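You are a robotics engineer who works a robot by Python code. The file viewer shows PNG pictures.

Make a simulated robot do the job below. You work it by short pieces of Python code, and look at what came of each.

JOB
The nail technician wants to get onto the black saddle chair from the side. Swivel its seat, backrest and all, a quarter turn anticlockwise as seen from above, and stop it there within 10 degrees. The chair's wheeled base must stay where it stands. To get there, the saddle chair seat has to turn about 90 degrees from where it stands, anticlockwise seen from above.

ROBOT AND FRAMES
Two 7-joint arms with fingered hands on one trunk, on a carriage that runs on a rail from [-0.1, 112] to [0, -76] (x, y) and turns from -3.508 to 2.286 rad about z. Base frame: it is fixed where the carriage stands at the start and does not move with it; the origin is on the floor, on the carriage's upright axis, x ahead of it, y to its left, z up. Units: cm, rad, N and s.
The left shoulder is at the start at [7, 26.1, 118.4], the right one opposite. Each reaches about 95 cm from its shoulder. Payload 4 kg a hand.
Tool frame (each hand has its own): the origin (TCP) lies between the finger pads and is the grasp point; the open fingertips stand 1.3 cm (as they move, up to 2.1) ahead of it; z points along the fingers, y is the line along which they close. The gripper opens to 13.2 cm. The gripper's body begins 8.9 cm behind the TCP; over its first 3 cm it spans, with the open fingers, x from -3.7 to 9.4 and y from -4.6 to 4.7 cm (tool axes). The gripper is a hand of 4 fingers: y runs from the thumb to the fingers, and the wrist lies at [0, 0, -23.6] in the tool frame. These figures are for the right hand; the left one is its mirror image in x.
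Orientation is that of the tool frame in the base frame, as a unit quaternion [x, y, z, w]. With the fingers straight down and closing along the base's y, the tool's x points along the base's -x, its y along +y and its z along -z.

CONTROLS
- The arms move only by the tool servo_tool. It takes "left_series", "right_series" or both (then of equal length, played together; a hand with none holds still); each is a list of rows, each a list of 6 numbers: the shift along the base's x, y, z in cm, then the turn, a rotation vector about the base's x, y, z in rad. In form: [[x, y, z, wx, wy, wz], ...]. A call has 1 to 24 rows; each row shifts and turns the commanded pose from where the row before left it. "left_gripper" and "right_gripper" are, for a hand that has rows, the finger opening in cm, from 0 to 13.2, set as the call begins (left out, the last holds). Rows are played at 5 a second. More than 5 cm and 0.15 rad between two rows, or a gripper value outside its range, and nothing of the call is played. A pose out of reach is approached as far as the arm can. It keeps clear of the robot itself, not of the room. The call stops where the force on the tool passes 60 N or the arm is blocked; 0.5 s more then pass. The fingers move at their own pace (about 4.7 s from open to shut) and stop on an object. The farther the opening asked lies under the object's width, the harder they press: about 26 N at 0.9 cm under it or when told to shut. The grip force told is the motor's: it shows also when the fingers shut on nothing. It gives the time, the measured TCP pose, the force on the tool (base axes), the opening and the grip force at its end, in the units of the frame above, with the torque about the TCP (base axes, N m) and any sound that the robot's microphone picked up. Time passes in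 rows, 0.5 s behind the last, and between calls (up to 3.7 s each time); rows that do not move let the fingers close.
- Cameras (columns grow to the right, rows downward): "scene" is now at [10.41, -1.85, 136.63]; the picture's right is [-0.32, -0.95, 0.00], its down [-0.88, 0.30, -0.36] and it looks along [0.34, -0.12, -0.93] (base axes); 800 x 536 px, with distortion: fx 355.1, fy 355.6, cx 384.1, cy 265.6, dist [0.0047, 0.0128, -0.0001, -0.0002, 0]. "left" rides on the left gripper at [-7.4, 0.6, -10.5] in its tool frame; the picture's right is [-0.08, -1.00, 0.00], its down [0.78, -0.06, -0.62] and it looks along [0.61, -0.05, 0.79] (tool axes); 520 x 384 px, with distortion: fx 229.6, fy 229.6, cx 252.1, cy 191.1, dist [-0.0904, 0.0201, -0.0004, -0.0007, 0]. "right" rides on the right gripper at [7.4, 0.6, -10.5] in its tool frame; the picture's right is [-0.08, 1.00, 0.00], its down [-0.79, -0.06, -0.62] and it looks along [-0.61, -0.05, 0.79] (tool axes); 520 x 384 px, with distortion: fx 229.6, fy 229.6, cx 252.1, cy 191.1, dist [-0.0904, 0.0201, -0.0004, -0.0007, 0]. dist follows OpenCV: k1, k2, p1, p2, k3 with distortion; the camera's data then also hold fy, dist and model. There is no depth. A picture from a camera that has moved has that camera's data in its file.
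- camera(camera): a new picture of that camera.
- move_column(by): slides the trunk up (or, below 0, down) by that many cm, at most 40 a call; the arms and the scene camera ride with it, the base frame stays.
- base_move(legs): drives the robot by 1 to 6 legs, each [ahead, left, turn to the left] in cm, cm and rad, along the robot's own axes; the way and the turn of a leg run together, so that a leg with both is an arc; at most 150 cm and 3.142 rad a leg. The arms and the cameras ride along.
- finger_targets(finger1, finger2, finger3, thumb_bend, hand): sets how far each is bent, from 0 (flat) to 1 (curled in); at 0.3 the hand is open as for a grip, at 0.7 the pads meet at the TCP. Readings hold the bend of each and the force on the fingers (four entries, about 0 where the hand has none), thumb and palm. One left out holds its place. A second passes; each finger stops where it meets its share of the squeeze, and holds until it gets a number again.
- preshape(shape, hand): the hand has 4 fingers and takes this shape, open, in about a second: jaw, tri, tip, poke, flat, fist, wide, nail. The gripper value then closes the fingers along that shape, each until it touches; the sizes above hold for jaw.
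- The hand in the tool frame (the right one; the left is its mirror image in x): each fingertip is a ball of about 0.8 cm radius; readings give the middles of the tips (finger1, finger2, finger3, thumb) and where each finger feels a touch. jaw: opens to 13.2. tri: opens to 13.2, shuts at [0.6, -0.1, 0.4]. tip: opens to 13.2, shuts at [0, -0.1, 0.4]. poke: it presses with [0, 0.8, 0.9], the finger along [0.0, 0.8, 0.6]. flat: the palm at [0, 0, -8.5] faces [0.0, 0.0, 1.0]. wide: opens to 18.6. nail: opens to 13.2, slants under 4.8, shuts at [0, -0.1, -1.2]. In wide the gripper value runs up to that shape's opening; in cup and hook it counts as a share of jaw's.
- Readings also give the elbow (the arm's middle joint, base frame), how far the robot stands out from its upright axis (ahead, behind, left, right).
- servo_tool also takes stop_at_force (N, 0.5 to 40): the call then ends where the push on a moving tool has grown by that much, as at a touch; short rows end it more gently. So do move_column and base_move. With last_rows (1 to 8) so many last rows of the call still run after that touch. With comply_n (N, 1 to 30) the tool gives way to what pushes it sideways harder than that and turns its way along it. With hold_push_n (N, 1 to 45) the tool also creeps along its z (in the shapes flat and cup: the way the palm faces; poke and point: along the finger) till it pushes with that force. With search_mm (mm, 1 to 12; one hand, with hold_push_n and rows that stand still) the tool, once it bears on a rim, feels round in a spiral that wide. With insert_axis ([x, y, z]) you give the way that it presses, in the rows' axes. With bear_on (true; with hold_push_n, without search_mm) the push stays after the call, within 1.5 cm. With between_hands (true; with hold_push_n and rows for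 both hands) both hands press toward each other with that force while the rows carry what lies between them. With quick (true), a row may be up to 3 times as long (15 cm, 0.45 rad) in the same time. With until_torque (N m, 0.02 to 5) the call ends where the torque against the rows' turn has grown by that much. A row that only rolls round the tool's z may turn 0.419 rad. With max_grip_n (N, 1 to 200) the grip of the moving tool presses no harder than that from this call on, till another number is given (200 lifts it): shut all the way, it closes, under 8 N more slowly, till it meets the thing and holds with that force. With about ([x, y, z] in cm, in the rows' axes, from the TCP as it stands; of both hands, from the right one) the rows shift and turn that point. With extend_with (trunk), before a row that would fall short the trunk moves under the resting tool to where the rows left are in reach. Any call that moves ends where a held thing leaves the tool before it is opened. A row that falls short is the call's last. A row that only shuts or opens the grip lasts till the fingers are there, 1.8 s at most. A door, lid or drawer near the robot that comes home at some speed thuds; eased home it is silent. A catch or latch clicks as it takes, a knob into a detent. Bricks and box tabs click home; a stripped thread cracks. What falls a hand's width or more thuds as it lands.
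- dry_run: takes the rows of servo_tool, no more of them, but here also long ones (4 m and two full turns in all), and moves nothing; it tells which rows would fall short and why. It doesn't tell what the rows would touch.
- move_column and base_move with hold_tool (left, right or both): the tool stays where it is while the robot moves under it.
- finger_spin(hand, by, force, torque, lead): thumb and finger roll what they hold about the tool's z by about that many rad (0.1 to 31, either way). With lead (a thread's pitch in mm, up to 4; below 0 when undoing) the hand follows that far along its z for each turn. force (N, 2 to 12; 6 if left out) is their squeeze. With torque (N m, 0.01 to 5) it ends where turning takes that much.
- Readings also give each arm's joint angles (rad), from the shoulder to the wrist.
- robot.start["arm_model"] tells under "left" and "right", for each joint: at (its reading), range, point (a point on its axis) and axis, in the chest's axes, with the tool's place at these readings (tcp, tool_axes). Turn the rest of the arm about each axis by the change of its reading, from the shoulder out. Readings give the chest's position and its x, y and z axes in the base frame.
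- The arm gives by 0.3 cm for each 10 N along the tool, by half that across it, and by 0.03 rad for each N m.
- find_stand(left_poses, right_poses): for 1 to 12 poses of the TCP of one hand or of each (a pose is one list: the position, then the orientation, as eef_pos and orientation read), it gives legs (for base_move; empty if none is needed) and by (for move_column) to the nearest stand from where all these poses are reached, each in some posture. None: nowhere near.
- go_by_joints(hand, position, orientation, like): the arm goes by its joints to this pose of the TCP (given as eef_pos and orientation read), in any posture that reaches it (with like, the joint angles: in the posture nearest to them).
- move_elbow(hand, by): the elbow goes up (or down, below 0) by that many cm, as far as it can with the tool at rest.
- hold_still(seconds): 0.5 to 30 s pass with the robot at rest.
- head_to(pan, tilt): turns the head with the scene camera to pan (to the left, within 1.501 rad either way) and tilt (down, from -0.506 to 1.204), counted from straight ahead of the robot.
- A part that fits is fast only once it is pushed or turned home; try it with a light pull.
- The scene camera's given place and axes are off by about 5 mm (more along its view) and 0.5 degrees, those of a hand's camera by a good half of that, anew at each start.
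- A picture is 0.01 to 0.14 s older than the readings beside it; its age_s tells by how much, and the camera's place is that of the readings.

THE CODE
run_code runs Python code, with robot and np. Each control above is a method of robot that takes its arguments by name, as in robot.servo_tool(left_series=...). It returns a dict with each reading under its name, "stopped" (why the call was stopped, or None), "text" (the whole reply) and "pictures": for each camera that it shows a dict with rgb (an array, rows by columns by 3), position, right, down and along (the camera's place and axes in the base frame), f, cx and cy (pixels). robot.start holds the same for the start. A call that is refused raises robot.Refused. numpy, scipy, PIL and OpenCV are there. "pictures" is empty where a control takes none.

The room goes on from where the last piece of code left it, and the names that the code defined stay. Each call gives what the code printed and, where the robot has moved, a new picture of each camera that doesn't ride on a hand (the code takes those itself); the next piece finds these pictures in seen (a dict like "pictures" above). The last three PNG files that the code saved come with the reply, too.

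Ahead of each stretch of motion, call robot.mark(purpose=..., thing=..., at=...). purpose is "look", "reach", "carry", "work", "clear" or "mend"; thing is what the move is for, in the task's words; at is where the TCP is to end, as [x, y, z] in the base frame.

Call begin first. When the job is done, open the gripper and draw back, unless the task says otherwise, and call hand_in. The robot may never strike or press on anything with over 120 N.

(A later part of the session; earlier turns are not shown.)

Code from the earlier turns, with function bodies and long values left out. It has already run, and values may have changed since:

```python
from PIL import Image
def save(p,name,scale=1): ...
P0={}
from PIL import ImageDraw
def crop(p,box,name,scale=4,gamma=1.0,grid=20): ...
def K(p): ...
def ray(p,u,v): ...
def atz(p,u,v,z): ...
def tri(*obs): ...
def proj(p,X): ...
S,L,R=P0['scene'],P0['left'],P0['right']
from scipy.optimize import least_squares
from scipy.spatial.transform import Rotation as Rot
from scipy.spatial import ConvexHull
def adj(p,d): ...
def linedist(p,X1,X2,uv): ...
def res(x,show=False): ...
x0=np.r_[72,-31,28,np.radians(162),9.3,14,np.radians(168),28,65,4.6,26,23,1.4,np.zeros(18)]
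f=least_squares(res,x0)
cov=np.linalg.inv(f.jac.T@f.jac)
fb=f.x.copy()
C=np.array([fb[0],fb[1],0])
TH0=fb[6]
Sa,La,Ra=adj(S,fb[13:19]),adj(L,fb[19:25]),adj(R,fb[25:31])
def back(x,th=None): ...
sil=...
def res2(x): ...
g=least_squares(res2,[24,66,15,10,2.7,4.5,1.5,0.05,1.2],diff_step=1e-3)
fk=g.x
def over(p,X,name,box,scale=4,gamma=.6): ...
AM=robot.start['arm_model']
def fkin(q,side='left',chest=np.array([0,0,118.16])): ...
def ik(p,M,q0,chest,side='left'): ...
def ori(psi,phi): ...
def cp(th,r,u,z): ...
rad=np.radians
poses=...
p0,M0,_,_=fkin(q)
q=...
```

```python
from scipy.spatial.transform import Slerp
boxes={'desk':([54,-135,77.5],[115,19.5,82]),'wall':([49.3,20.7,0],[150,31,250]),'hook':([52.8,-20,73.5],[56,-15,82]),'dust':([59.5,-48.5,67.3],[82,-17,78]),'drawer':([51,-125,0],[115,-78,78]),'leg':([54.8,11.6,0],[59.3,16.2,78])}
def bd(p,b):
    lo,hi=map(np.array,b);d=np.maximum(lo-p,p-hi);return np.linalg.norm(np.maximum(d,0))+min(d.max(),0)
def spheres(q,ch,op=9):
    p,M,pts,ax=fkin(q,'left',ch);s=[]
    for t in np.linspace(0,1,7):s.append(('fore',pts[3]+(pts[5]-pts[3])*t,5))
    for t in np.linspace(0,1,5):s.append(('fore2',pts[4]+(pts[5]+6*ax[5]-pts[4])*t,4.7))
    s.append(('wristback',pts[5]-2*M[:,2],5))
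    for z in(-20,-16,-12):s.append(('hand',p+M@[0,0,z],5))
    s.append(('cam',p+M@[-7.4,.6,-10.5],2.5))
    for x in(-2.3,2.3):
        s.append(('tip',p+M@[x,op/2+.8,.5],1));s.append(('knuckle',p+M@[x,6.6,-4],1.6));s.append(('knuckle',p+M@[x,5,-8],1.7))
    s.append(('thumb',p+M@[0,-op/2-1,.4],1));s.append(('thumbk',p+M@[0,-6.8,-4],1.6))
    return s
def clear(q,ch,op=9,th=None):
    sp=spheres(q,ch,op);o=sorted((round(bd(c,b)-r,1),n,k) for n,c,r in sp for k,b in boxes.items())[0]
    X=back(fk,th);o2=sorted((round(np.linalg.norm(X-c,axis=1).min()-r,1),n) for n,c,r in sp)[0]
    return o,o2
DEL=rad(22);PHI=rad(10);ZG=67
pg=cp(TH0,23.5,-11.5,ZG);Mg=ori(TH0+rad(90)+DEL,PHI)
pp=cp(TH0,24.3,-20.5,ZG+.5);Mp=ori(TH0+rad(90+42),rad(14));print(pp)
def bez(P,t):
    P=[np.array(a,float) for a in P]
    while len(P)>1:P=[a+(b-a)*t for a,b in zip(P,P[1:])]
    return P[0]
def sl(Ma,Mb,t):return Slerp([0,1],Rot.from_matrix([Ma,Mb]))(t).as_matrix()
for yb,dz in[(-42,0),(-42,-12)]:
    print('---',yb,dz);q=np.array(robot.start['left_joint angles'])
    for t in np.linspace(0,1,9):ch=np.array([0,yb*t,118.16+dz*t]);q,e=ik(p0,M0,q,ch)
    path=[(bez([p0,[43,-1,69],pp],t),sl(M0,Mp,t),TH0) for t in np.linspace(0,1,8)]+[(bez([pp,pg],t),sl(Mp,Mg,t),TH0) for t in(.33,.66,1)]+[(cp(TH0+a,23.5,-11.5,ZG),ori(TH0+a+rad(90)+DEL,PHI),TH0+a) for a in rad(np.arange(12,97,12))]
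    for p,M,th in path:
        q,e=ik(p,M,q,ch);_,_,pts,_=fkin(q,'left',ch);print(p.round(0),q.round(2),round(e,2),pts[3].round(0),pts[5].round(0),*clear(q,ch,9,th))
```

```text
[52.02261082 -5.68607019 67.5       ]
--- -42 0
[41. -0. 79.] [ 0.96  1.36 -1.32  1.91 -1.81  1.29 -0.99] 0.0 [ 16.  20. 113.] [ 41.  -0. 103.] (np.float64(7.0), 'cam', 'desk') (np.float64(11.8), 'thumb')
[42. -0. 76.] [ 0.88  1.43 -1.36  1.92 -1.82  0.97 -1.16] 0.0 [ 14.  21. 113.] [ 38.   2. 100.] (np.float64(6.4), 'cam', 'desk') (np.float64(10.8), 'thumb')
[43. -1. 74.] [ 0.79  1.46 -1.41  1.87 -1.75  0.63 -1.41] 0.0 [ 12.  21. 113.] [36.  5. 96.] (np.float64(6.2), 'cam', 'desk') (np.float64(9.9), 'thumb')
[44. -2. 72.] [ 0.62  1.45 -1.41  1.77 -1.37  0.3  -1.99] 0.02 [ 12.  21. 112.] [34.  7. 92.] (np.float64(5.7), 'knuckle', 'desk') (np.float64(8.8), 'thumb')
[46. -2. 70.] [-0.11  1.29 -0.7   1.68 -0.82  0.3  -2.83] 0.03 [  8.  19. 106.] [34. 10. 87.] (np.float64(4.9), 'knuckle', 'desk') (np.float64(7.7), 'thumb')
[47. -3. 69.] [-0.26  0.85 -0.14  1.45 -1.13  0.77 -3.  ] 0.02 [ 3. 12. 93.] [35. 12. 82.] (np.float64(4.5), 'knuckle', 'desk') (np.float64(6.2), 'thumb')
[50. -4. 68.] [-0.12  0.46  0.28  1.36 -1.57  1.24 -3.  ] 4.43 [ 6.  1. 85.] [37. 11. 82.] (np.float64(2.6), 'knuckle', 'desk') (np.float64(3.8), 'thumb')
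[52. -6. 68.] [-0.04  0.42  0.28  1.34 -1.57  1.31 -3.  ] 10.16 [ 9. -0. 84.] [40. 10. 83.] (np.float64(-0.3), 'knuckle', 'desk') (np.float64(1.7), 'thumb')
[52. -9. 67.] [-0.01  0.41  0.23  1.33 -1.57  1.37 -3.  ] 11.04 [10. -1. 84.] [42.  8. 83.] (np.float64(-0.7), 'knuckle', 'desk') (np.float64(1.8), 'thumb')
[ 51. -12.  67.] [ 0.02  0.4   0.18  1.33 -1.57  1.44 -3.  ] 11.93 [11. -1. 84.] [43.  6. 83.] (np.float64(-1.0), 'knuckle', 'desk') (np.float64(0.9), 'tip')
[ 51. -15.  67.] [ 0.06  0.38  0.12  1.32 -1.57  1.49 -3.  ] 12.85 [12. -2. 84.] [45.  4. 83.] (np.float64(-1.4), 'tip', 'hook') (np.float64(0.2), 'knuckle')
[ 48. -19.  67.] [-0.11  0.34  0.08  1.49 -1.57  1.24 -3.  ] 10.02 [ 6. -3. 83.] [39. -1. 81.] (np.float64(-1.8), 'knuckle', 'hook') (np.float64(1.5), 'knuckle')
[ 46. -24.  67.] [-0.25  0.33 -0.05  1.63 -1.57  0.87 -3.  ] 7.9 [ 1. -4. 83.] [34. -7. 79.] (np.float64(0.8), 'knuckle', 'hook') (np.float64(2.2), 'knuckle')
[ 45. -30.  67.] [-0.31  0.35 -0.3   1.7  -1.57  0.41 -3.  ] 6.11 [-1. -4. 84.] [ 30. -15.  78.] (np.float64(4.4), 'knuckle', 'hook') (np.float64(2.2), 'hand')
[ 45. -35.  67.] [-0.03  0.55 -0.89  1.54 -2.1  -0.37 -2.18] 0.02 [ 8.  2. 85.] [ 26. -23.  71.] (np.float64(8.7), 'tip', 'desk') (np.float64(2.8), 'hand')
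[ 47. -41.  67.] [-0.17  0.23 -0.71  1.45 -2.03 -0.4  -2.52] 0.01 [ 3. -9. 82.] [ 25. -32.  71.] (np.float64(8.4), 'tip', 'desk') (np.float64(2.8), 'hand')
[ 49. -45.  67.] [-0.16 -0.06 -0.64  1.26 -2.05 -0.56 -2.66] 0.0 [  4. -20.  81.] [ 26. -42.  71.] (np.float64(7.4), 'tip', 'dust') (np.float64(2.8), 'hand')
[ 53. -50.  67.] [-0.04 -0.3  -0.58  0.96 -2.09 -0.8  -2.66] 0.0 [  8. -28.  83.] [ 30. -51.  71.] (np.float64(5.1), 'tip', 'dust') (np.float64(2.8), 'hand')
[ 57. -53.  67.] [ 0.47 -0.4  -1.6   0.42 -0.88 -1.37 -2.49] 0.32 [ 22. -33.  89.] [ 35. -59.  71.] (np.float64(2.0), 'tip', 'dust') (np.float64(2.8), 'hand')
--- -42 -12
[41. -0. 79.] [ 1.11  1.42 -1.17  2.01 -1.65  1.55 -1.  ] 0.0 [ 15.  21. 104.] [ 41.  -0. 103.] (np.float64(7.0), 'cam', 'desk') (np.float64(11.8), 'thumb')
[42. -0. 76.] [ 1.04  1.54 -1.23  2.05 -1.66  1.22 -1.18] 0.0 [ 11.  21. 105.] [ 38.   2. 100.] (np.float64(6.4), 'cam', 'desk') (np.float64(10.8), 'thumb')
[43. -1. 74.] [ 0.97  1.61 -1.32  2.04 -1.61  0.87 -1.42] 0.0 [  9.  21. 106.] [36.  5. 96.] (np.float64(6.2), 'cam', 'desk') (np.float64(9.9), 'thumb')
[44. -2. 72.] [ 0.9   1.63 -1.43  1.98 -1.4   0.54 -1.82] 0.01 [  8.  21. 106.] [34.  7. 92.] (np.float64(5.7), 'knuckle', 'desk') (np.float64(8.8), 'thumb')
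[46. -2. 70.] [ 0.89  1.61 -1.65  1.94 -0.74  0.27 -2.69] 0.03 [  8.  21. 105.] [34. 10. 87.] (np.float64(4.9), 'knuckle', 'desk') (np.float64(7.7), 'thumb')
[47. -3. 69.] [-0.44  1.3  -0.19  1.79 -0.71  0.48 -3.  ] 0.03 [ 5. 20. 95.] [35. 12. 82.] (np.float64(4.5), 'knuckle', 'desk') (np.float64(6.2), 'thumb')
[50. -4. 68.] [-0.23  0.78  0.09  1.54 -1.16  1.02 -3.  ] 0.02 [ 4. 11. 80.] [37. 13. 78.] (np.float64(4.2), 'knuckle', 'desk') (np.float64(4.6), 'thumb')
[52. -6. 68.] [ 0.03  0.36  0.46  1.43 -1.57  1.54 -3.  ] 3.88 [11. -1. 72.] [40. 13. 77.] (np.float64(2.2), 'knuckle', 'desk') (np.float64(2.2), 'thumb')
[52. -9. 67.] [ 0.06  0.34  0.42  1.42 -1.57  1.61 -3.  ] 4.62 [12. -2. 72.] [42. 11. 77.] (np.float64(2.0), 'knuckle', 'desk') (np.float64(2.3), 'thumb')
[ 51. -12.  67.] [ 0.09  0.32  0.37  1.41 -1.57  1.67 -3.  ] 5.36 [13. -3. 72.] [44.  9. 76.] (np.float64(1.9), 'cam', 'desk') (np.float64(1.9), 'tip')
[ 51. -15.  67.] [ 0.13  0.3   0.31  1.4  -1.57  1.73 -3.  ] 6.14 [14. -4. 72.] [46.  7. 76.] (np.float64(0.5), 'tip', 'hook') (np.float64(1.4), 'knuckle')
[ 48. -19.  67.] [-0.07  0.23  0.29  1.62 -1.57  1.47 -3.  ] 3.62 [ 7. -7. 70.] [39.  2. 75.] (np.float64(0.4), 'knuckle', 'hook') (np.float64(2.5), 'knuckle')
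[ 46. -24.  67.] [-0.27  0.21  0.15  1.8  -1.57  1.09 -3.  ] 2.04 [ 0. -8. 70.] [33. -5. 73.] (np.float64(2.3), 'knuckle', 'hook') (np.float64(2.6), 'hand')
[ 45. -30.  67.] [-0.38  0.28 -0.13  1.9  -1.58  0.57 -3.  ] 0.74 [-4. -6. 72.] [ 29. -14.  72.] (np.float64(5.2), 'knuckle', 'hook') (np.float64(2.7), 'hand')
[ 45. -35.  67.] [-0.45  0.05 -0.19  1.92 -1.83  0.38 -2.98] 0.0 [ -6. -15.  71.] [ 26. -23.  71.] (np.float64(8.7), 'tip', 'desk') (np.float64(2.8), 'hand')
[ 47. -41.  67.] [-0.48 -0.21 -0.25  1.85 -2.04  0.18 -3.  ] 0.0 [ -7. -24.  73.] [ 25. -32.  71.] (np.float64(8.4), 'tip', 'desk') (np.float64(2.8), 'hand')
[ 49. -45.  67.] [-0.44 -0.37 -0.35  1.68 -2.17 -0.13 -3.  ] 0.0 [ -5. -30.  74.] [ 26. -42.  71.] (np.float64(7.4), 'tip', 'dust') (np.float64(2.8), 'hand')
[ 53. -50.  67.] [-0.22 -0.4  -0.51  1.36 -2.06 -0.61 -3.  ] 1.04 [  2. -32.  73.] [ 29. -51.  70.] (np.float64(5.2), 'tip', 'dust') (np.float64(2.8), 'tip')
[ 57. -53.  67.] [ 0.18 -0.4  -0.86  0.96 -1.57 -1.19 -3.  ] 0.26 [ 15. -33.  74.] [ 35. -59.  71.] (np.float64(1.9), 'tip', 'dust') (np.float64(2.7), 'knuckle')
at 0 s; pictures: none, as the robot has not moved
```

```python
FL=np.diag([-1,-1,1.])
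def ori2(psi,phi):return ori(psi,phi)@FL
Mg=ori2(TH0+rad(90)+DEL,PHI);Mp=ori2(TH0+rad(90+42),rad(14))
for yb,dz in[(-45,0),(-45,-15),(-50,-15)]:
    print('---',yb,dz);q=np.array(robot.start['left_joint angles'])
    for t in np.linspace(0,1,9):ch=np.array([0,yb*t,118.16+dz*t]);q,e=ik(p0,M0,q,ch)
    path=[(bez([p0,[43,-1,69],pp],t),sl(M0,Mp,t),TH0) for t in np.linspace(0,1,8)]+[(bez([pp,pg],t),sl(Mp,Mg,t),TH0) for t in(.33,.66,1)]+[(cp(TH0+a,23.5,-11.5,ZG),ori2(TH0+a+rad(90)+DEL,PHI),TH0+a) for a in rad(np.arange(12,97,12))]
    for p,M,th in path:
        q,e=ik(p,M,q,ch);_,_,pts,_=fkin(q,'left',ch);a,b=clear(q,ch,9,th);print(p.round(0),q.round(2),round(e,2),pts[3].round(0),pts[5].round(0),*a,*b)
```

```text
--- -45 0
[41. -0. 79.] [ 0.96  1.41 -1.32  1.87 -1.77  1.26 -1.09] 0.0 [ 15.  17. 114.] [ 41.  -0. 103.] 7.0 cam desk 11.8 thumb
[42. -0. 76.] [ 0.88  1.36 -1.33  1.66 -1.51  1.18 -1.1 ] 0.0 [ 16.  17. 112.] [44.  4. 99.] 3.2 cam desk 9.5 thumb
[43. -1. 74.] [ 0.79  1.31 -1.32  1.46 -1.23  1.14 -1.13] 0.0 [ 16.  16. 110.] [45.  9. 95.] 1.5 cam desk 7.5 thumb
[44. -2. 72.] [ 0.68  1.24 -1.3   1.28 -0.95  1.15 -1.15] 0.0 [ 17.  15. 107.] [46. 13. 91.] 1.8 fore2 wall 6.1 thumb
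[46. -2. 70.] [ 0.57  1.16 -1.26  1.12 -0.69  1.17 -1.13] 0.0 [ 17.  14. 104.] [46. 15. 86.] 0.3 wristback wall 5.5 thumb
[47. -3. 69.] [ 0.47  1.07 -1.21  1.   -0.46  1.19 -1.07] 0.0 [ 17.  12. 100.] [44. 17. 81.] 0.7 wristback wall 5.8 thumb
[50. -4. 68.] [ 0.38  0.99 -1.14  0.94 -0.25  1.17 -0.97] 0.0 [17. 11. 97.] [43. 16. 77.] 2.7 wristback wall 5.9 tip
[52. -6. 68.] [ 0.29  0.92 -1.06  0.97 -0.06  1.07 -0.86] 0.0 [15.  9. 95.] [41. 14. 73.] 5.5 hand desk 2.0 tip
[52. -9. 67.] [ 0.35  0.88 -1.12  0.9  -0.12  1.17 -0.86] 0.0 [17.  8. 94.] [43. 13. 73.] 4.7 wristback wall 1.6 tip
[ 51. -12.  67.] [ 0.42  0.82 -1.19  0.83 -0.17  1.26 -0.85] 0.0 [19.  6. 93.] [45. 11. 72.] 4.6 wristback wall 2.2 tip
[ 51. -15.  67.] [ 0.48  0.75 -1.25  0.75 -0.22  1.36 -0.86] 0.0 [21.  4. 93.] [47.  8. 71.] 3.2 wristback leg 2.8 hand
[ 48. -19.  67.] [ 0.21  0.86 -1.06  1.22 -0.14  0.92 -0.92] 0.01 [14.  8. 93.] [39.  2. 71.] 4.5 thumbk hook 2.8 hand
[ 46. -24.  67.] [-0.06  0.78 -0.83  1.5  -0.1   0.57 -1.05] 0.0 [ 7.  6. 90.] [33. -5. 71.] 5.1 thumbk hook 2.8 hand
[ 45. -30.  67.] [-0.26  0.55 -0.63  1.65 -0.15  0.31 -1.17] 0.0 [ 1. -1. 86.] [ 29. -13.  71.] 6.8 thumbk hook 2.8 hand
[ 45. -35.  67.] [-0.38  0.21 -0.49  1.68 -0.25  0.15 -1.33] 0.0 [ -4. -12.  83.] [ 26. -23.  71.] 9.8 thumb dust 2.8 hand
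[ 47. -41.  67.] [-0.43 -0.18 -0.35  1.6  -0.35  0.14 -1.54] 0.0 [ -6. -27.  84.] [ 25. -32.  71.] 9.3 thumb dust 2.8 hand
[ 49. -45.  67.] [-0.41 -0.4  -0.29  1.68  0.95  0.08 -2.99] 0.23 [ -4. -34.  86.] [ 26. -42.  71.] 7.9 thumb dust 2.9 hand
[ 53. -50.  67.] [-0.2  -0.4  -0.46  1.38  1.08  0.56 -3.  ] 1.47 [  3. -35.  85.] [ 29. -51.  69.] 5.8 thumb dust 2.9 hand
[ 57. -53.  67.] [ 0.19 -0.4  -0.77  0.96  1.51  1.12 -3.  ] 0.78 [ 16. -35.  86.] [ 35. -60.  70.] 2.5 thumb dust 2.8 hand
--- -45 -15
[41. -0. 79.] [ 1.15  1.48 -1.13  1.97 -1.6   1.6  -1.09] 0.0 [ 13.  18. 102.] [ 41.  -0. 103.] 7.0 cam desk 11.8 thumb
[42. -0. 76.] [ 1.08  1.47 -1.18  1.8  -1.42  1.51 -1.01] 0.0 [ 13.  18. 101.] [44.  4. 99.] 3.2 cam desk 9.5 thumb
[43. -1. 74.] [ 0.99  1.45 -1.22  1.65 -1.21  1.41 -0.96] 0.0 [ 14.  18. 100.] [45.  9. 95.] 1.5 cam desk 7.5 thumb
[44. -2. 72.] [ 0.9   1.43 -1.26  1.52 -0.97  1.32 -0.92] 0.0 [14. 18. 99.] [46. 13. 91.] 0.6 fore2 wall 6.1 thumb
[46. -2. 70.] [ 0.79  1.4  -1.28  1.44 -0.71  1.23 -0.88] 0.0 [14. 17. 97.] [46. 15. 86.] 0.3 wristback wall 5.5 thumb
[47. -3. 69.] [ 0.68  1.37 -1.3   1.41 -0.44  1.13 -0.85] 0.0 [14. 17. 96.] [44. 17. 81.] 0.7 wristback wall 5.8 thumb
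[50. -4. 68.] [ 0.56  1.35 -1.28  1.44 -0.15  1.   -0.82] 0.0 [14. 17. 94.] [43. 16. 77.] 2.7 wristback wall 5.9 tip
[52. -6. 68.] [ 0.44  1.32 -1.23  1.54  0.14  0.84 -0.83] 0.0 [13. 16. 93.] [41. 14. 73.] 5.5 hand desk 2.0 tip
[52. -9. 67.] [ 0.5   1.26 -1.27  1.49  0.04  0.92 -0.78] 0.0 [15. 16. 91.] [43. 13. 73.] 4.7 wristback wall 1.6 tip
[ 51. -12.  67.] [ 0.56  1.2  -1.31  1.44 -0.05  1.01 -0.73] 0.0 [16. 15. 90.] [45. 11. 72.] 4.6 wristback wall 2.2 tip
[ 51. -15.  67.] [ 0.62  1.13 -1.35  1.38 -0.12  1.09 -0.7 ] 0.0 [18. 13. 88.] [47.  8. 71.] 3.2 wristback leg 2.8 hand
[ 48. -19.  67.] [ 0.36  1.22 -1.21  1.77  0.08  0.67 -0.91] 0.01 [14. 15. 89.] [39.  2. 71.] 4.5 thumbk hook 2.8 hand
[ 46. -24.  67.] [-0.1   1.08 -0.77  2.03  0.12  0.28 -1.07] 0.01 [ 7. 13. 84.] [33. -5. 71.] 5.1 thumbk hook 2.8 hand
[ 45. -30.  67.] [-0.31  0.75 -0.58  2.16 -0.05 -0.06 -1.13] 0.0 [ 1.  5. 75.] [ 29. -13.  71.] 6.8 thumbk hook 2.8 hand
[ 45. -35.  67.] [-0.39  0.36 -0.57  2.17 -0.29 -0.27 -1.2 ] 0.0 [-4. -7. 69.] [ 26. -23.  71.] 9.8 thumb dust 2.8 hand
[ 47. -41.  67.] [-0.46 -0.07 -0.54  2.06 -0.56 -0.3  -1.29] 0.0 [ -7. -23.  69.] [ 25. -32.  71.] 9.3 thumb dust 2.8 hand
[ 49. -45.  67.] [-0.36 -0.19 -0.58  1.79 -1.45 -0.39 -0.44] 0.03 [ -3. -28.  68.] [ 26. -42.  71.] 7.9 thumb dust 2.8 hand
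[ 53. -50.  67.] [-0.21 -0.32 -0.63  1.53 -1.71 -0.68 -0.18] 0.01 [  2. -32.  69.] [ 30. -51.  71.] 5.6 thumb dust 2.8 hand
[ 57. -53.  67.] [ 0.07 -0.4  -0.74  1.18 -1.65 -1.07 -0.02] 0.01 [ 12. -35.  70.] [ 35. -59.  71.] 2.5 thumb dust 2.8 hand
--- -50 -15
[41. -0. 79.] [ 1.14  1.56 -1.14  1.87 -1.58  1.57 -1.25] 0.0 [ 11.  13. 103.] [ 41.  -0. 103.] 7.0 cam desk 11.8 thumb
[42. -0. 76.] [ 1.08  1.52 -1.19  1.69 -1.39  1.51 -1.17] 0.0 [ 12.  13. 102.] [44.  4. 99.] 3.2 cam desk 9.5 thumb
[43. -1. 74.] [ 1.    1.48 -1.24  1.53 -1.18  1.46 -1.1 ] 0.0 [ 13.  13. 101.] [45.  9. 95.] 1.5 cam desk 7.5 thumb
[44. -2. 72.] [ 0.91  1.44 -1.28  1.39 -0.94  1.4  -1.04] 0.0 [14. 13. 99.] [46. 13. 91.] 1.2 fore2 wall 6.1 thumb
[46. -2. 70.] [ 0.81  1.4  -1.31  1.29 -0.68  1.34 -0.98] 0.0 [14. 12. 97.] [46. 15. 86.] 0.3 wristback wall 5.5 thumb
[47. -3. 69.] [ 0.7   1.36 -1.32  1.25 -0.41  1.27 -0.91] 0.0 [14. 12. 96.] [44. 17. 81.] 0.7 wristback wall 5.8 thumb
[50. -4. 68.] [ 0.59  1.34 -1.31  1.28 -0.14  1.15 -0.85] 0.0 [14. 12. 94.] [43. 16. 77.] 2.7 wristback wall 5.9 tip
[52. -6. 68.] [ 0.48  1.32 -1.28  1.39  0.14  0.99 -0.81] 0.0 [13. 12. 93.] [41. 14. 73.] 5.5 hand desk 2.0 tip
[52. -9. 67.] [ 0.54  1.27 -1.31  1.34  0.05  1.07 -0.77] 0.0 [15. 11. 92.] [43. 13. 73.] 4.7 wristback wall 1.6 tip
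[ 51. -12.  67.] [ 0.59  1.21 -1.34  1.3  -0.03  1.15 -0.74] 0.0 [16. 10. 90.] [45. 11. 72.] 4.6 wristback wall 2.2 tip
[ 51. -15.  67.] [ 0.64  1.14 -1.37  1.25 -0.1   1.23 -0.72] 0.0 [18.  9. 89.] [47.  8. 71.] 3.2 wristback leg 2.8 hand
[ 48. -19.  67.] [ 0.42  1.28 -1.28  1.68  0.12  0.81 -0.93] 0.01 [13. 11. 91.] [39.  2. 71.] 4.5 thumbk hook 2.8 hand
[ 46. -24.  67.] [-0.03  1.24 -0.88  2.02  0.41  0.41 -1.28] 0.01 [ 9. 11. 89.] [33. -5. 71.] 5.1 thumbk hook 2.8 hand
[ 45. -30.  67.] [-0.38  0.87 -0.48  2.19  0.24  0.02 -1.33] 0.01 [ 0.  4. 79.] [ 29. -13.  71.] 6.8 thumbk hook 2.8 hand
[ 45. -35.  67.] [-0.44  0.44 -0.45  2.23 -0.01 -0.24 -1.4 ] 0.0 [-5. -9. 71.] [ 26. -23.  71.] 9.8 thumb dust 2.8 hand
[ 47. -41.  67.] [-0.48  0.   -0.46  2.16 -0.29 -0.32 -1.49] 0.0 [ -8. -25.  69.] [ 25. -32.  71.] 9.3 thumb dust 2.8 hand
[ 49. -45.  67.] [-0.51 -0.4  -0.41  1.93 -0.84 -0.17 -1.25] 0.03 [ -7. -40.  72.] [ 26. -42.  71.] 7.9 thumb dust 2.8 hand
[ 53. -50.  67.] [-0.26 -0.26 -0.57  1.65 -1.63 -0.6  -0.25] 0.02 [  1. -35.  68.] [ 30. -51.  71.] 5.6 thumb dust 2.8 hand
[ 57. -53.  67.] [-0.06 -0.4  -0.58  1.34 -1.76 -0.89 -0.07] 0.0 [  8. -40.  69.] [ 35. -59.  71.] 2.5 thumb dust 2.8 hand
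at 0 s; pictures: none, as the robot has not moved
```

```python
robot.mark(purpose='reach',thing='saddle chair backrest',at=[40.9,-0.2,79.4])
r=robot.base_move(legs=[[0,-48,0]],hold_tool='left');print(r['text']);last=r
P1={c:robot.camera(camera=c)['pictures'][c] for c in['scene','left','right']}
save(P1['scene'],'a.png',2);save(P1['right'],'b.png',2)
```

```text
time_s: 9.9
left_eef_pos: [41.02, -0.29, 79.45]
left_orientation: [-0.001, 1.0, 0.001, 0.0]
left_wrist_force: [0.8, 0.1, 0.4]
left_moment: [-0.02, 0.01, 0.0]
left_grip_width: 13.16
left_finger_force: 0.0
left_shape: jaw
left_bend: [0.3, 0.3, 0.3, 0.3]
left_finger forces: [0.1, 0.0, 0.0, 0.0, 0.0, 0.0]
left_fingertips: [[-2.22, 7.33, 0.57], [-0.01, 7.37, 0.57], [2.25, 7.46, 0.51], [0.0, -7.61, 0.36]]
left_joint angles: [0.913, 1.447, -1.286, 1.817, -1.742, 1.234, -1.182]
left_elbow: [13.53, 14.78, 114.22]
right_eef_pos: [37.22, -83.9, 70.33]
right_orientation: [-0.002, 1.0, 0.0, 0.0]
right_wrist_force: [-0.6, 0.8, 0.2]
right_moment: [0.02, 0.03, 0.0]
right_grip_width: 13.19
right_finger_force: 0.1
right_shape: jaw
right_bend: [0.3, 0.3, 0.3, 0.3]
right_finger forces: [0.0, 0.2, 0.0, 0.0, 0.0, 0.1]
right_fingertips: [[2.31, 7.37, 0.4], [0.02, 7.42, 0.5], [-2.31, 7.39, 0.49], [0.03, -7.46, 0.36]]
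right_joint angles: [0.332, 1.175, -1.045, 2.283, 0.827, -1.361, -0.506]
right_elbow: [14.13, -107.88, 103.05]
trunk travel left (down, up): [-66.1, 27.9]
robot x, y, heading: [0.02, -48.32, 0.0]
stands out: [51.0, 21.8, 181.1, 67.1]
chest position: [0.08, -48.09, 118.37]
chest axes: [[1.0, 0.0008, 0.0], [-0.0008, 1.0, 0.0004], [0.0, -0.0004, 1.0]]
head pan, tilt: [-0.328, 1.201]
at 10 s; pictures: scene, a.png, b.png
```

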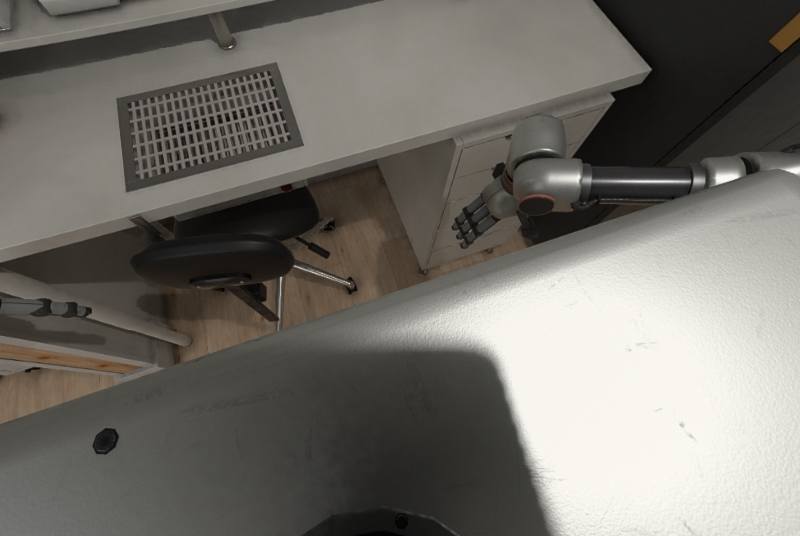

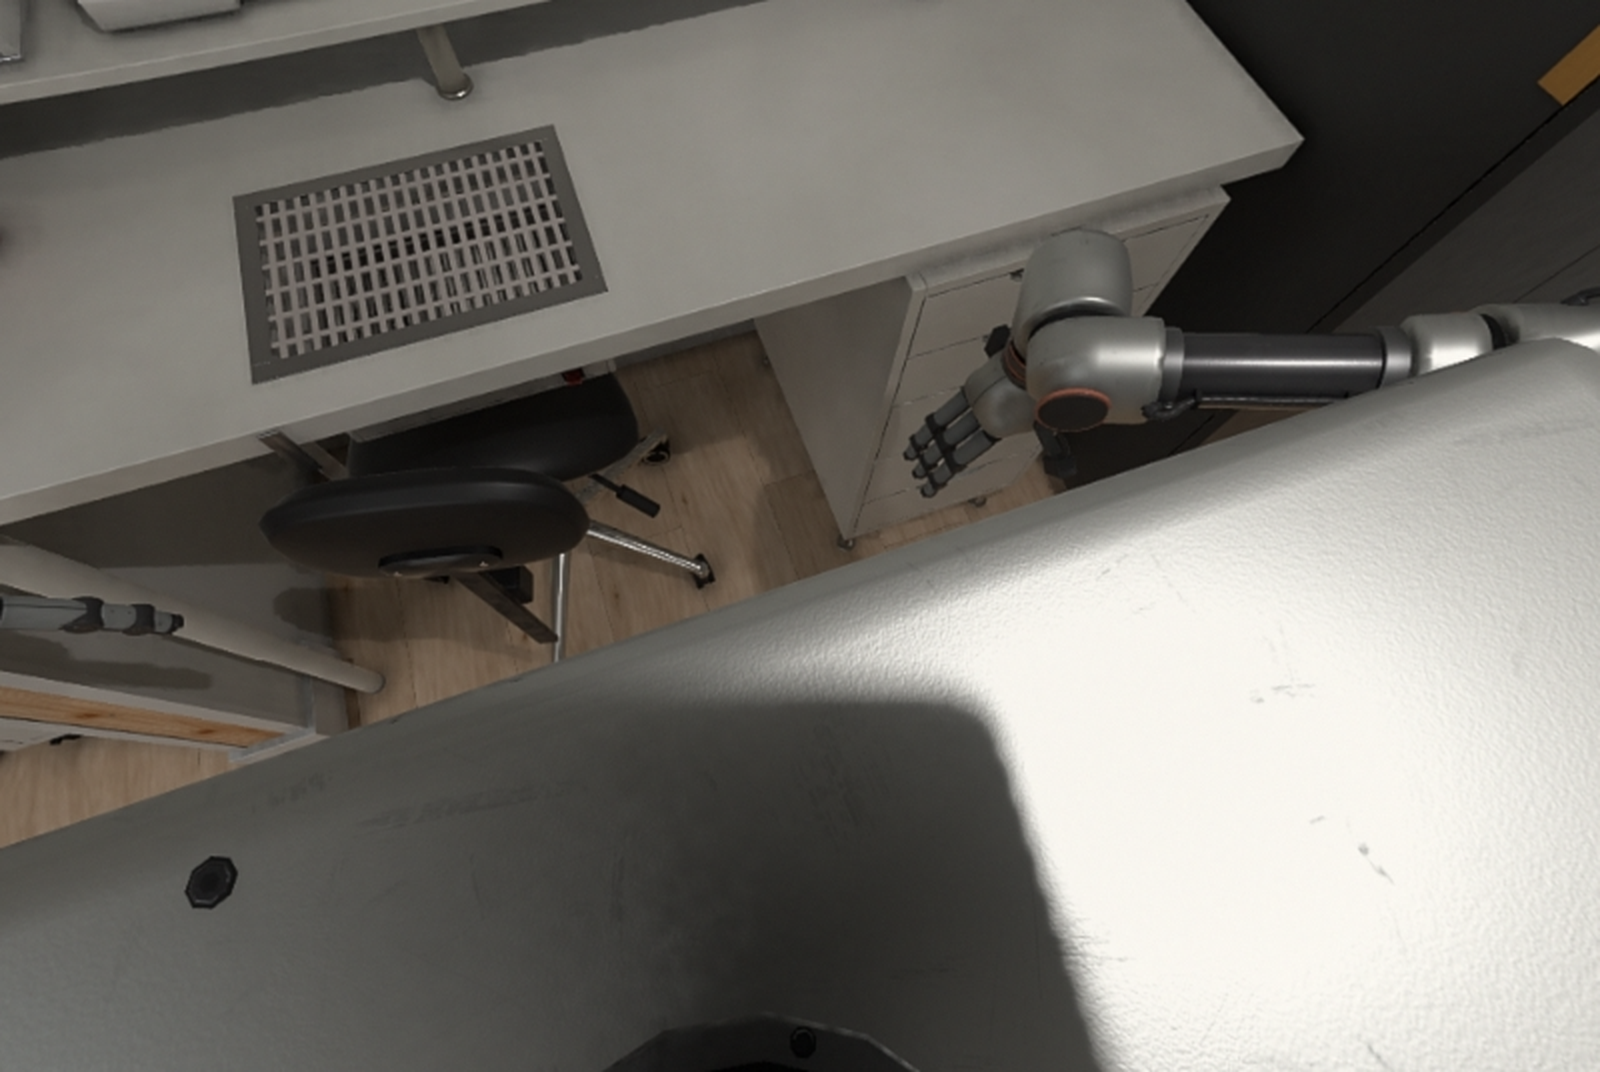

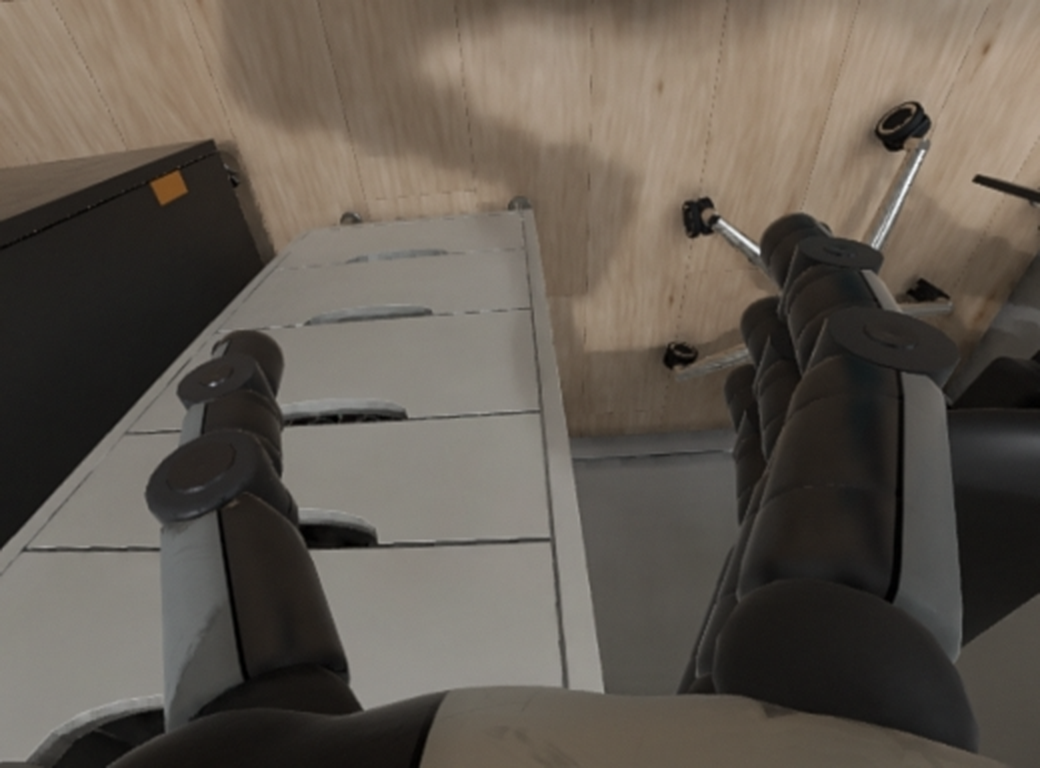

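```python
S1,R1=P1['scene'],P1['right']
S1a=adj(S1,fb[13:19]);R1a=adj(R1,fb[25:31])
crop(S1,(110,170,370,340),'a.png',6,.5)
crop(R1,(320,40,520,220),'b.png',7,.6)
over(S1a,back(fk),'c.png',(110,170,370,340),5,.5)
print('vent',tri((Sa,377.7,124.5),(S1a,126,191.5)),tri((Sa,526,84.7),(S1a,303.5,145)),tri((Sa,479,13),(S1a,276.5,62.3)),tri((Sa,343,45.5),(S1a,116,98.3)))
print('drawer top',tri((Sa,656,87),(S1a,456.5,144.5)),'switch',tri((Sa,480,133),(S1a,286.5,187.5),(Ra,200,331)))
```

```text
vent (array([ 59.86, -17.82,  81.33]), [0.15, 0.15]) (array([ 60.22, -50.72,  81.1 ]), [0.13, 0.13]) (array([ 83.81, -50.57,  80.89]), [0.18, 0.18]) (array([ 83.36, -17.55,  81.13]), [0.18, 0.18])
drawer top (array([ 53.75, -81.04,  77.1 ]), [0.09, 0.09]) switch (array([ 60.67, -44.19,  69.14]), [0.39, 0.28, 0.32])
at 10 s; pictures: a.png, b.png, c.png
```

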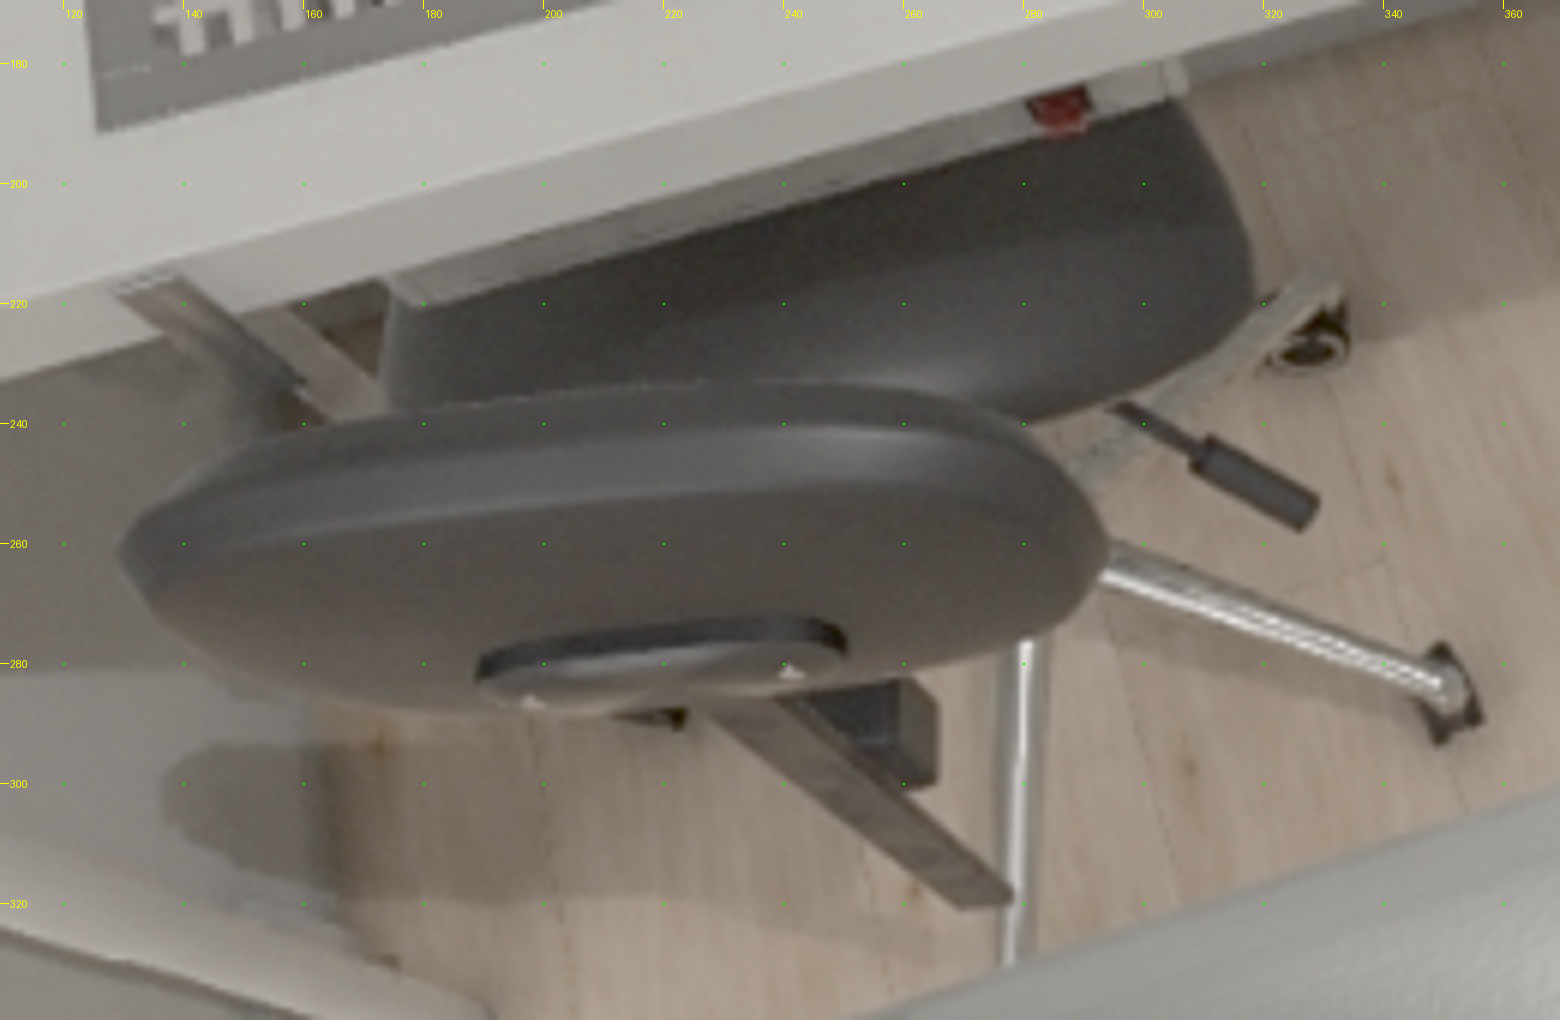

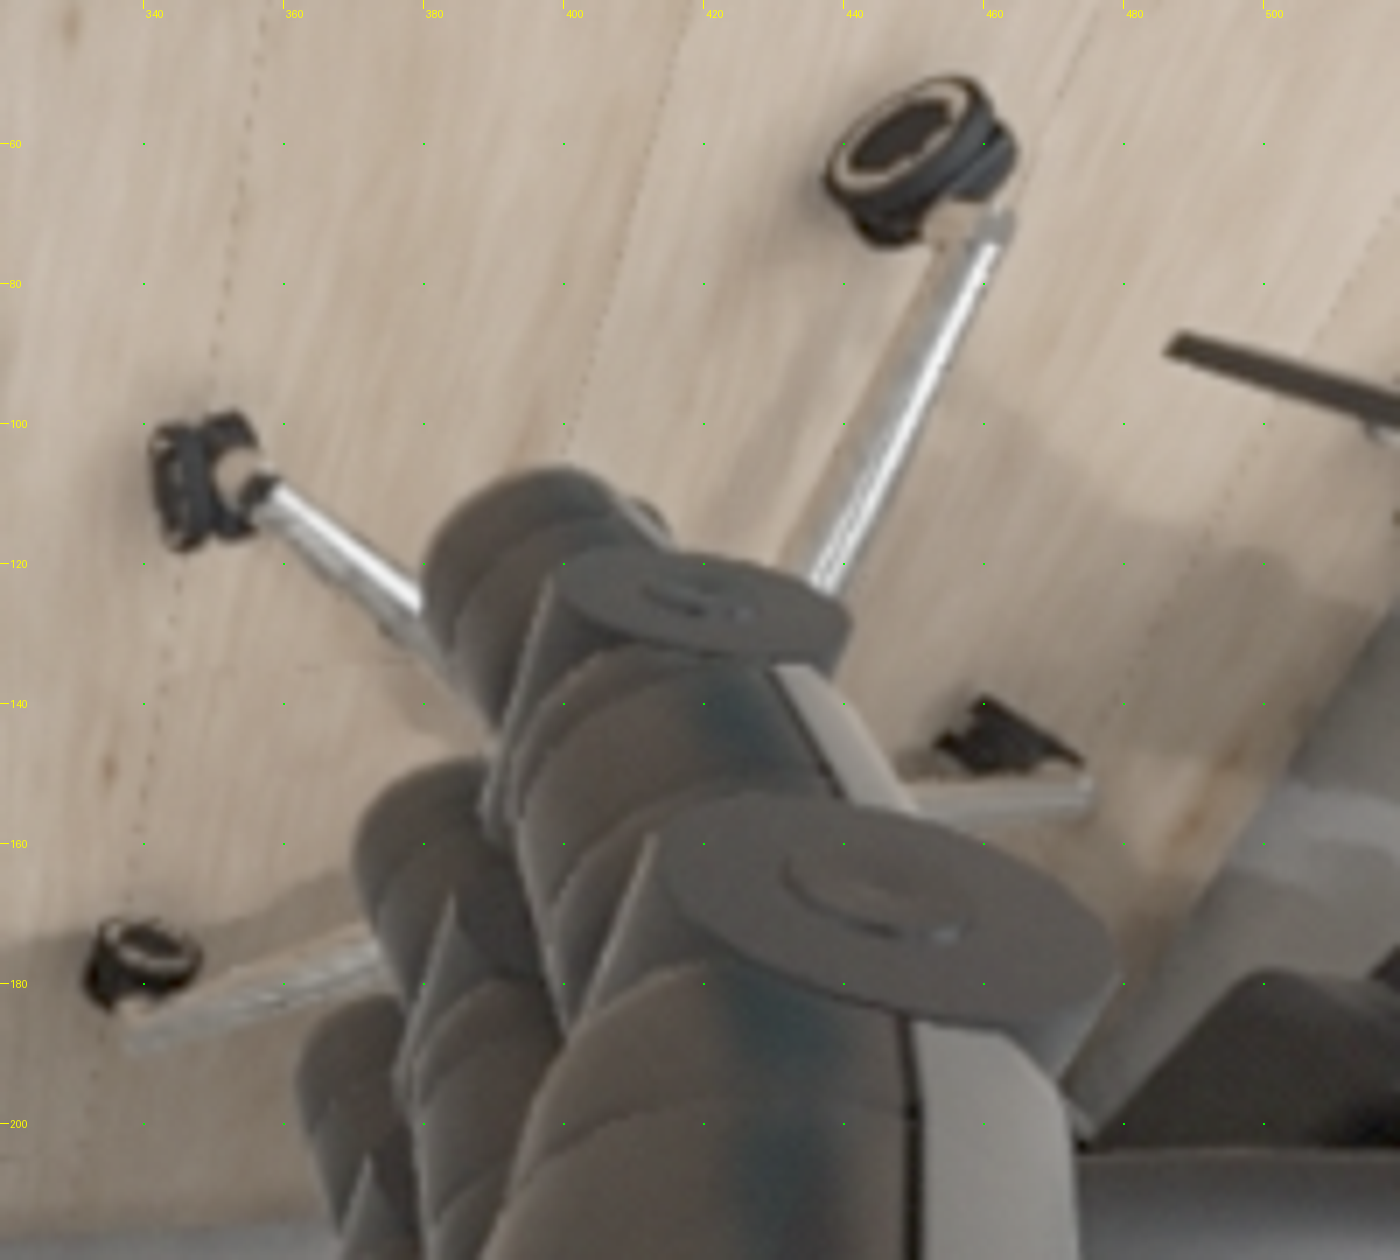

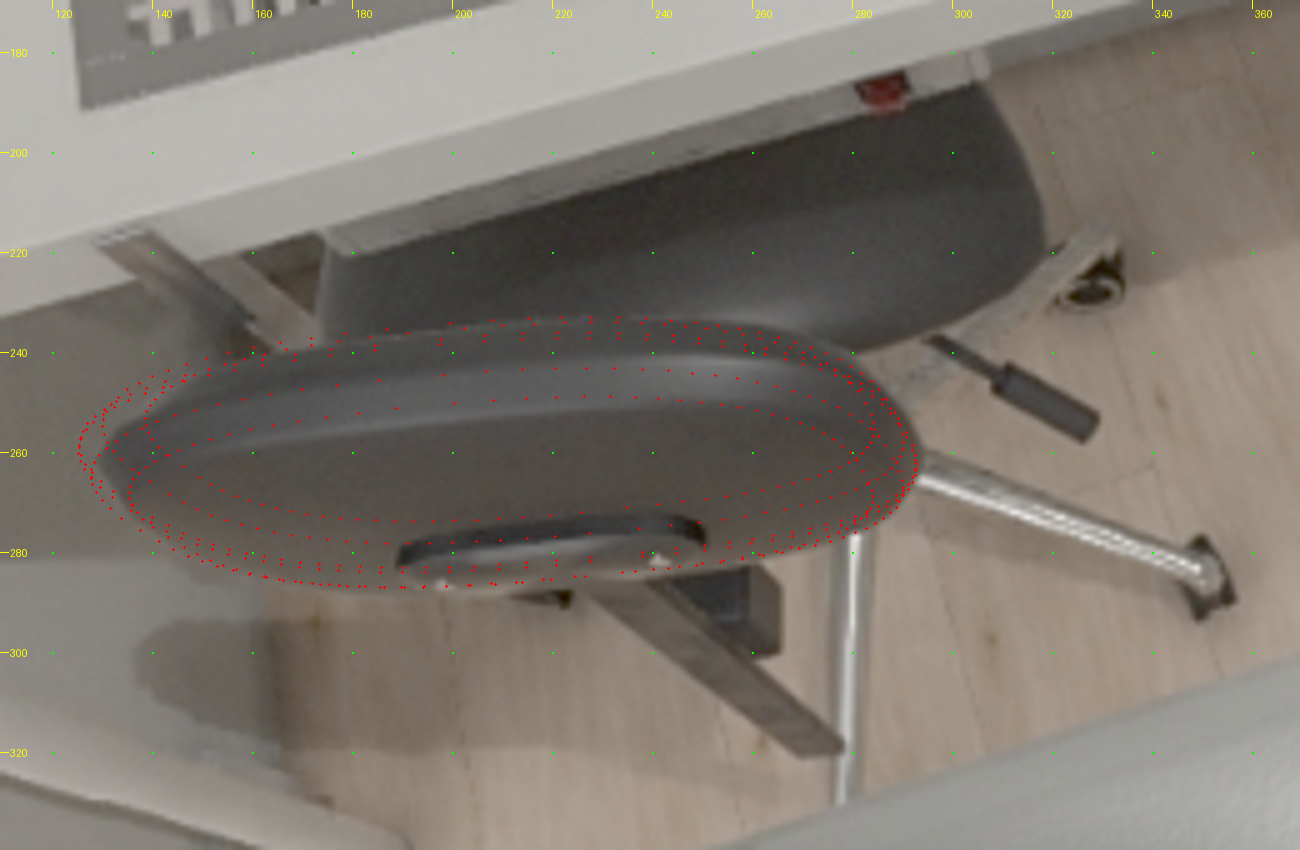

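```python
def res3(x):
    o=list(res(x));cx,cy,Rr,ph,zt,zh,th,rs,zs,ws,rb,zb,wb=x[:13]
    s,r=adj(S1,x[13:19]),adj(R1,x[25:31])
    c=np.array([cx,cy,0.]);tip=lambda k:c+[Rr*np.cos(ph+k*2*np.pi/5),Rr*np.sin(ph+k*2*np.pi/5),zt]
    H=c+[0,0,zh];er=np.array([np.cos(th),np.sin(th),0]);et=np.array([-np.sin(th),np.cos(th),0]);ez=np.array([0,0,1.])
    for p,X,uv,sg in[(r,tip(0),(460,71.5),1.3),(r,tip(1),(355.5,108.5),1),(r,tip(2),(338.5,187),1.3),(r,tip(-1),(473,152),1.3),(s,tip(1),(350.5,284),1),(s,tip(2),(329.5,216),1),
        (s,c+er*rs+et*ws+ez*zs,(241.3,281.7),.7),(s,c+er*rs-et*ws+ez*zs,(198,286.7),.7),(s,c+er*rb+et*wb+ez*zb,(278,320),1),(s,c+er*rb-et*wb+ez*zb,(269.5,321),1)]:
        o+=list((proj(p,X)[0]-uv)/sg)
    for p,k,uv in[(s,0,(280,277)),(s,0,(278,328)),(s,1,(296,263.5)),(s,2,(292,247)),(r,0,(435,121)),(r,1,(378,128)),(r,2,(372,176))]:o.append(linedist(p,tip(k),H,uv))
    return np.array(o)
f=least_squares(res3,fb);print(f.x.round(3),f.fun.std(),abs(f.fun).max());print(np.sqrt(np.diag(np.linalg.inv(f.jac.T@f.jac)))[:13].round(3))
fb=f.x.copy();C=np.array([fb[0],fb[1],0]);TH0=fb[6];print(np.degrees(fb[[3,6]]))
aS=lambda p:adj(p,fb[13:19]);aR=lambda p:adj(p,fb[25:31])
Sa,La,Ra,S1a,R1a=aS(S),adj(L,fb[19:25]),aR(R),aS(S1),aR(R1)
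sil=[(Sa,sil[0][1]),(Ra,sil[1][1]),(La,sil[2][1]),(S1a,[(129,261),(132,255.5),(150,243.5),(175,238),(210,234),(240,233),(262,234.5),(280,240.5),(290,251),(294.5,261),(290,270),(280,276),(260,282),(210,288),(180,288),(160,285),(145,279),(135,272)])]
g=least_squares(res2,fk,diff_step=1e-3);print(g.x.round(2),g.fun.round(1));fk=g.x;print('top',back(fk)[:,2].max())
print('hook',tri((Sa,388,146),(S1a,134,217)),tri((Sa,392,167.5),(S1a,160.5,233.5)),tri((Sa,383.5,169.5),(S1a,155,236)))
print('box',tri((Sa,495,131),(S1a,307,185),(Ra,174,319)),tri((Sa,382,164),(S1a,179,220.5)))
print('vent',tri((Sa,377.7,124.5),(S1a,126,191.5)),tri((Sa,526,84.7),(S1a,303.5,145)))
print('edge',atz(S1a,200,199.7,80.8),[atz(S1a,200,208.5,z).round(2) for z in(77,77.5,78)])
print('lever',tri((S1a,328,255),(Ra,207,167)),'seat',tri((S1a,318,217),(Sa,470,160)))
over(S1a,back(fk),'c.png',(110,170,370,340),5,.5)
```

```text
[ 7.1158e+01 -3.1060e+01  2.7178e+01  2.7980e+00  9.6470e+00  1.5528e+01
  2.9210e+00  2.7130e+01  6.5170e+01  4.5020e+00  2.5950e+01  2.4862e+01
  1.3640e+00  2.2500e-01 -4.3000e-02  4.3500e-01 -5.0000e-03 -2.0000e-03
 -7.0000e-03 -7.0000e-02  1.3600e-01 -8.4000e-02  2.0000e-03 -3.0000e-03
 -1.0000e-03 -1.1000e-02 -1.2100e-01 -7.2000e-02  3.0000e-03  1.0000e-03
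 -1.0000e-03] 0.7946660454111153 2.862684790914701
[0.375 0.331 0.146 0.005 0.466 0.575 0.006 0.268 0.26  0.069 0.249 0.651
 0.119]
[160.302778   167.35640444]
[ 2.314e+01  6.713e+01  1.588e+01  1.024e+01  2.560e+00  4.460e+00
 -1.300e-01 -3.000e-02  2.440e+00] [-1.2 -1.4 -0.8 -0.4 -0.   0.2  0.2  0.1 -0.4 -1.8 -1.7 -0.8 -0.1  0.1
 -0.4  0.   0.1  0.9  1.3  1.8  0.9  0.7 -0.7  0.7 -0.3  0.4  0.1  0.2
 -0.1 -0.2 -0.   0.2  0.6 -0.9  1.3  1.3  0.7  0.7 -0.3  0.5  0.5 -1.3
 -1.5 -0.2  0.2  0.6  0.8  1.4  1.   0.4  0.2 -0.6 -1.3 -0.1  0.2 -0.2
 -0.4 -1.1 -1.6 -0.   2.5 -0.8]
top 77.37219670379267
hook (array([ 54.88, -18.38,  80.82]), [0.05, 0.05]) (array([ 54.5 , -19.23,  74.31]), [0.03, 0.03]) (array([ 55.19, -17.59,  73.25]), [0.1, 0.1])
box (array([ 61.19, -48.79,  67.44]), [0.08, 0.18, 0.26]) (array([ 61.99, -19.53,  66.24]), [0.13, 0.13])
vent (array([ 59.98, -17.98,  81.61]), [0.02, 0.02]) (array([ 59.94, -50.85,  81.46]), [0.04, 0.04])
edge [ 54.67030225 -29.92086923  80.8       ] [array([ 55.67, -28.27,  77.  ]), array([ 55.29, -28.45,  77.5 ]), array([ 54.92, -28.63,  78.  ])]
lever (array([ 57.79, -48.16,  34.16]), [0.1, 0.1]) seat (array([ 64.8 , -48.8 ,  49.43]), [1.62, 1.62])
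at 10 s; pictures: c.png
```

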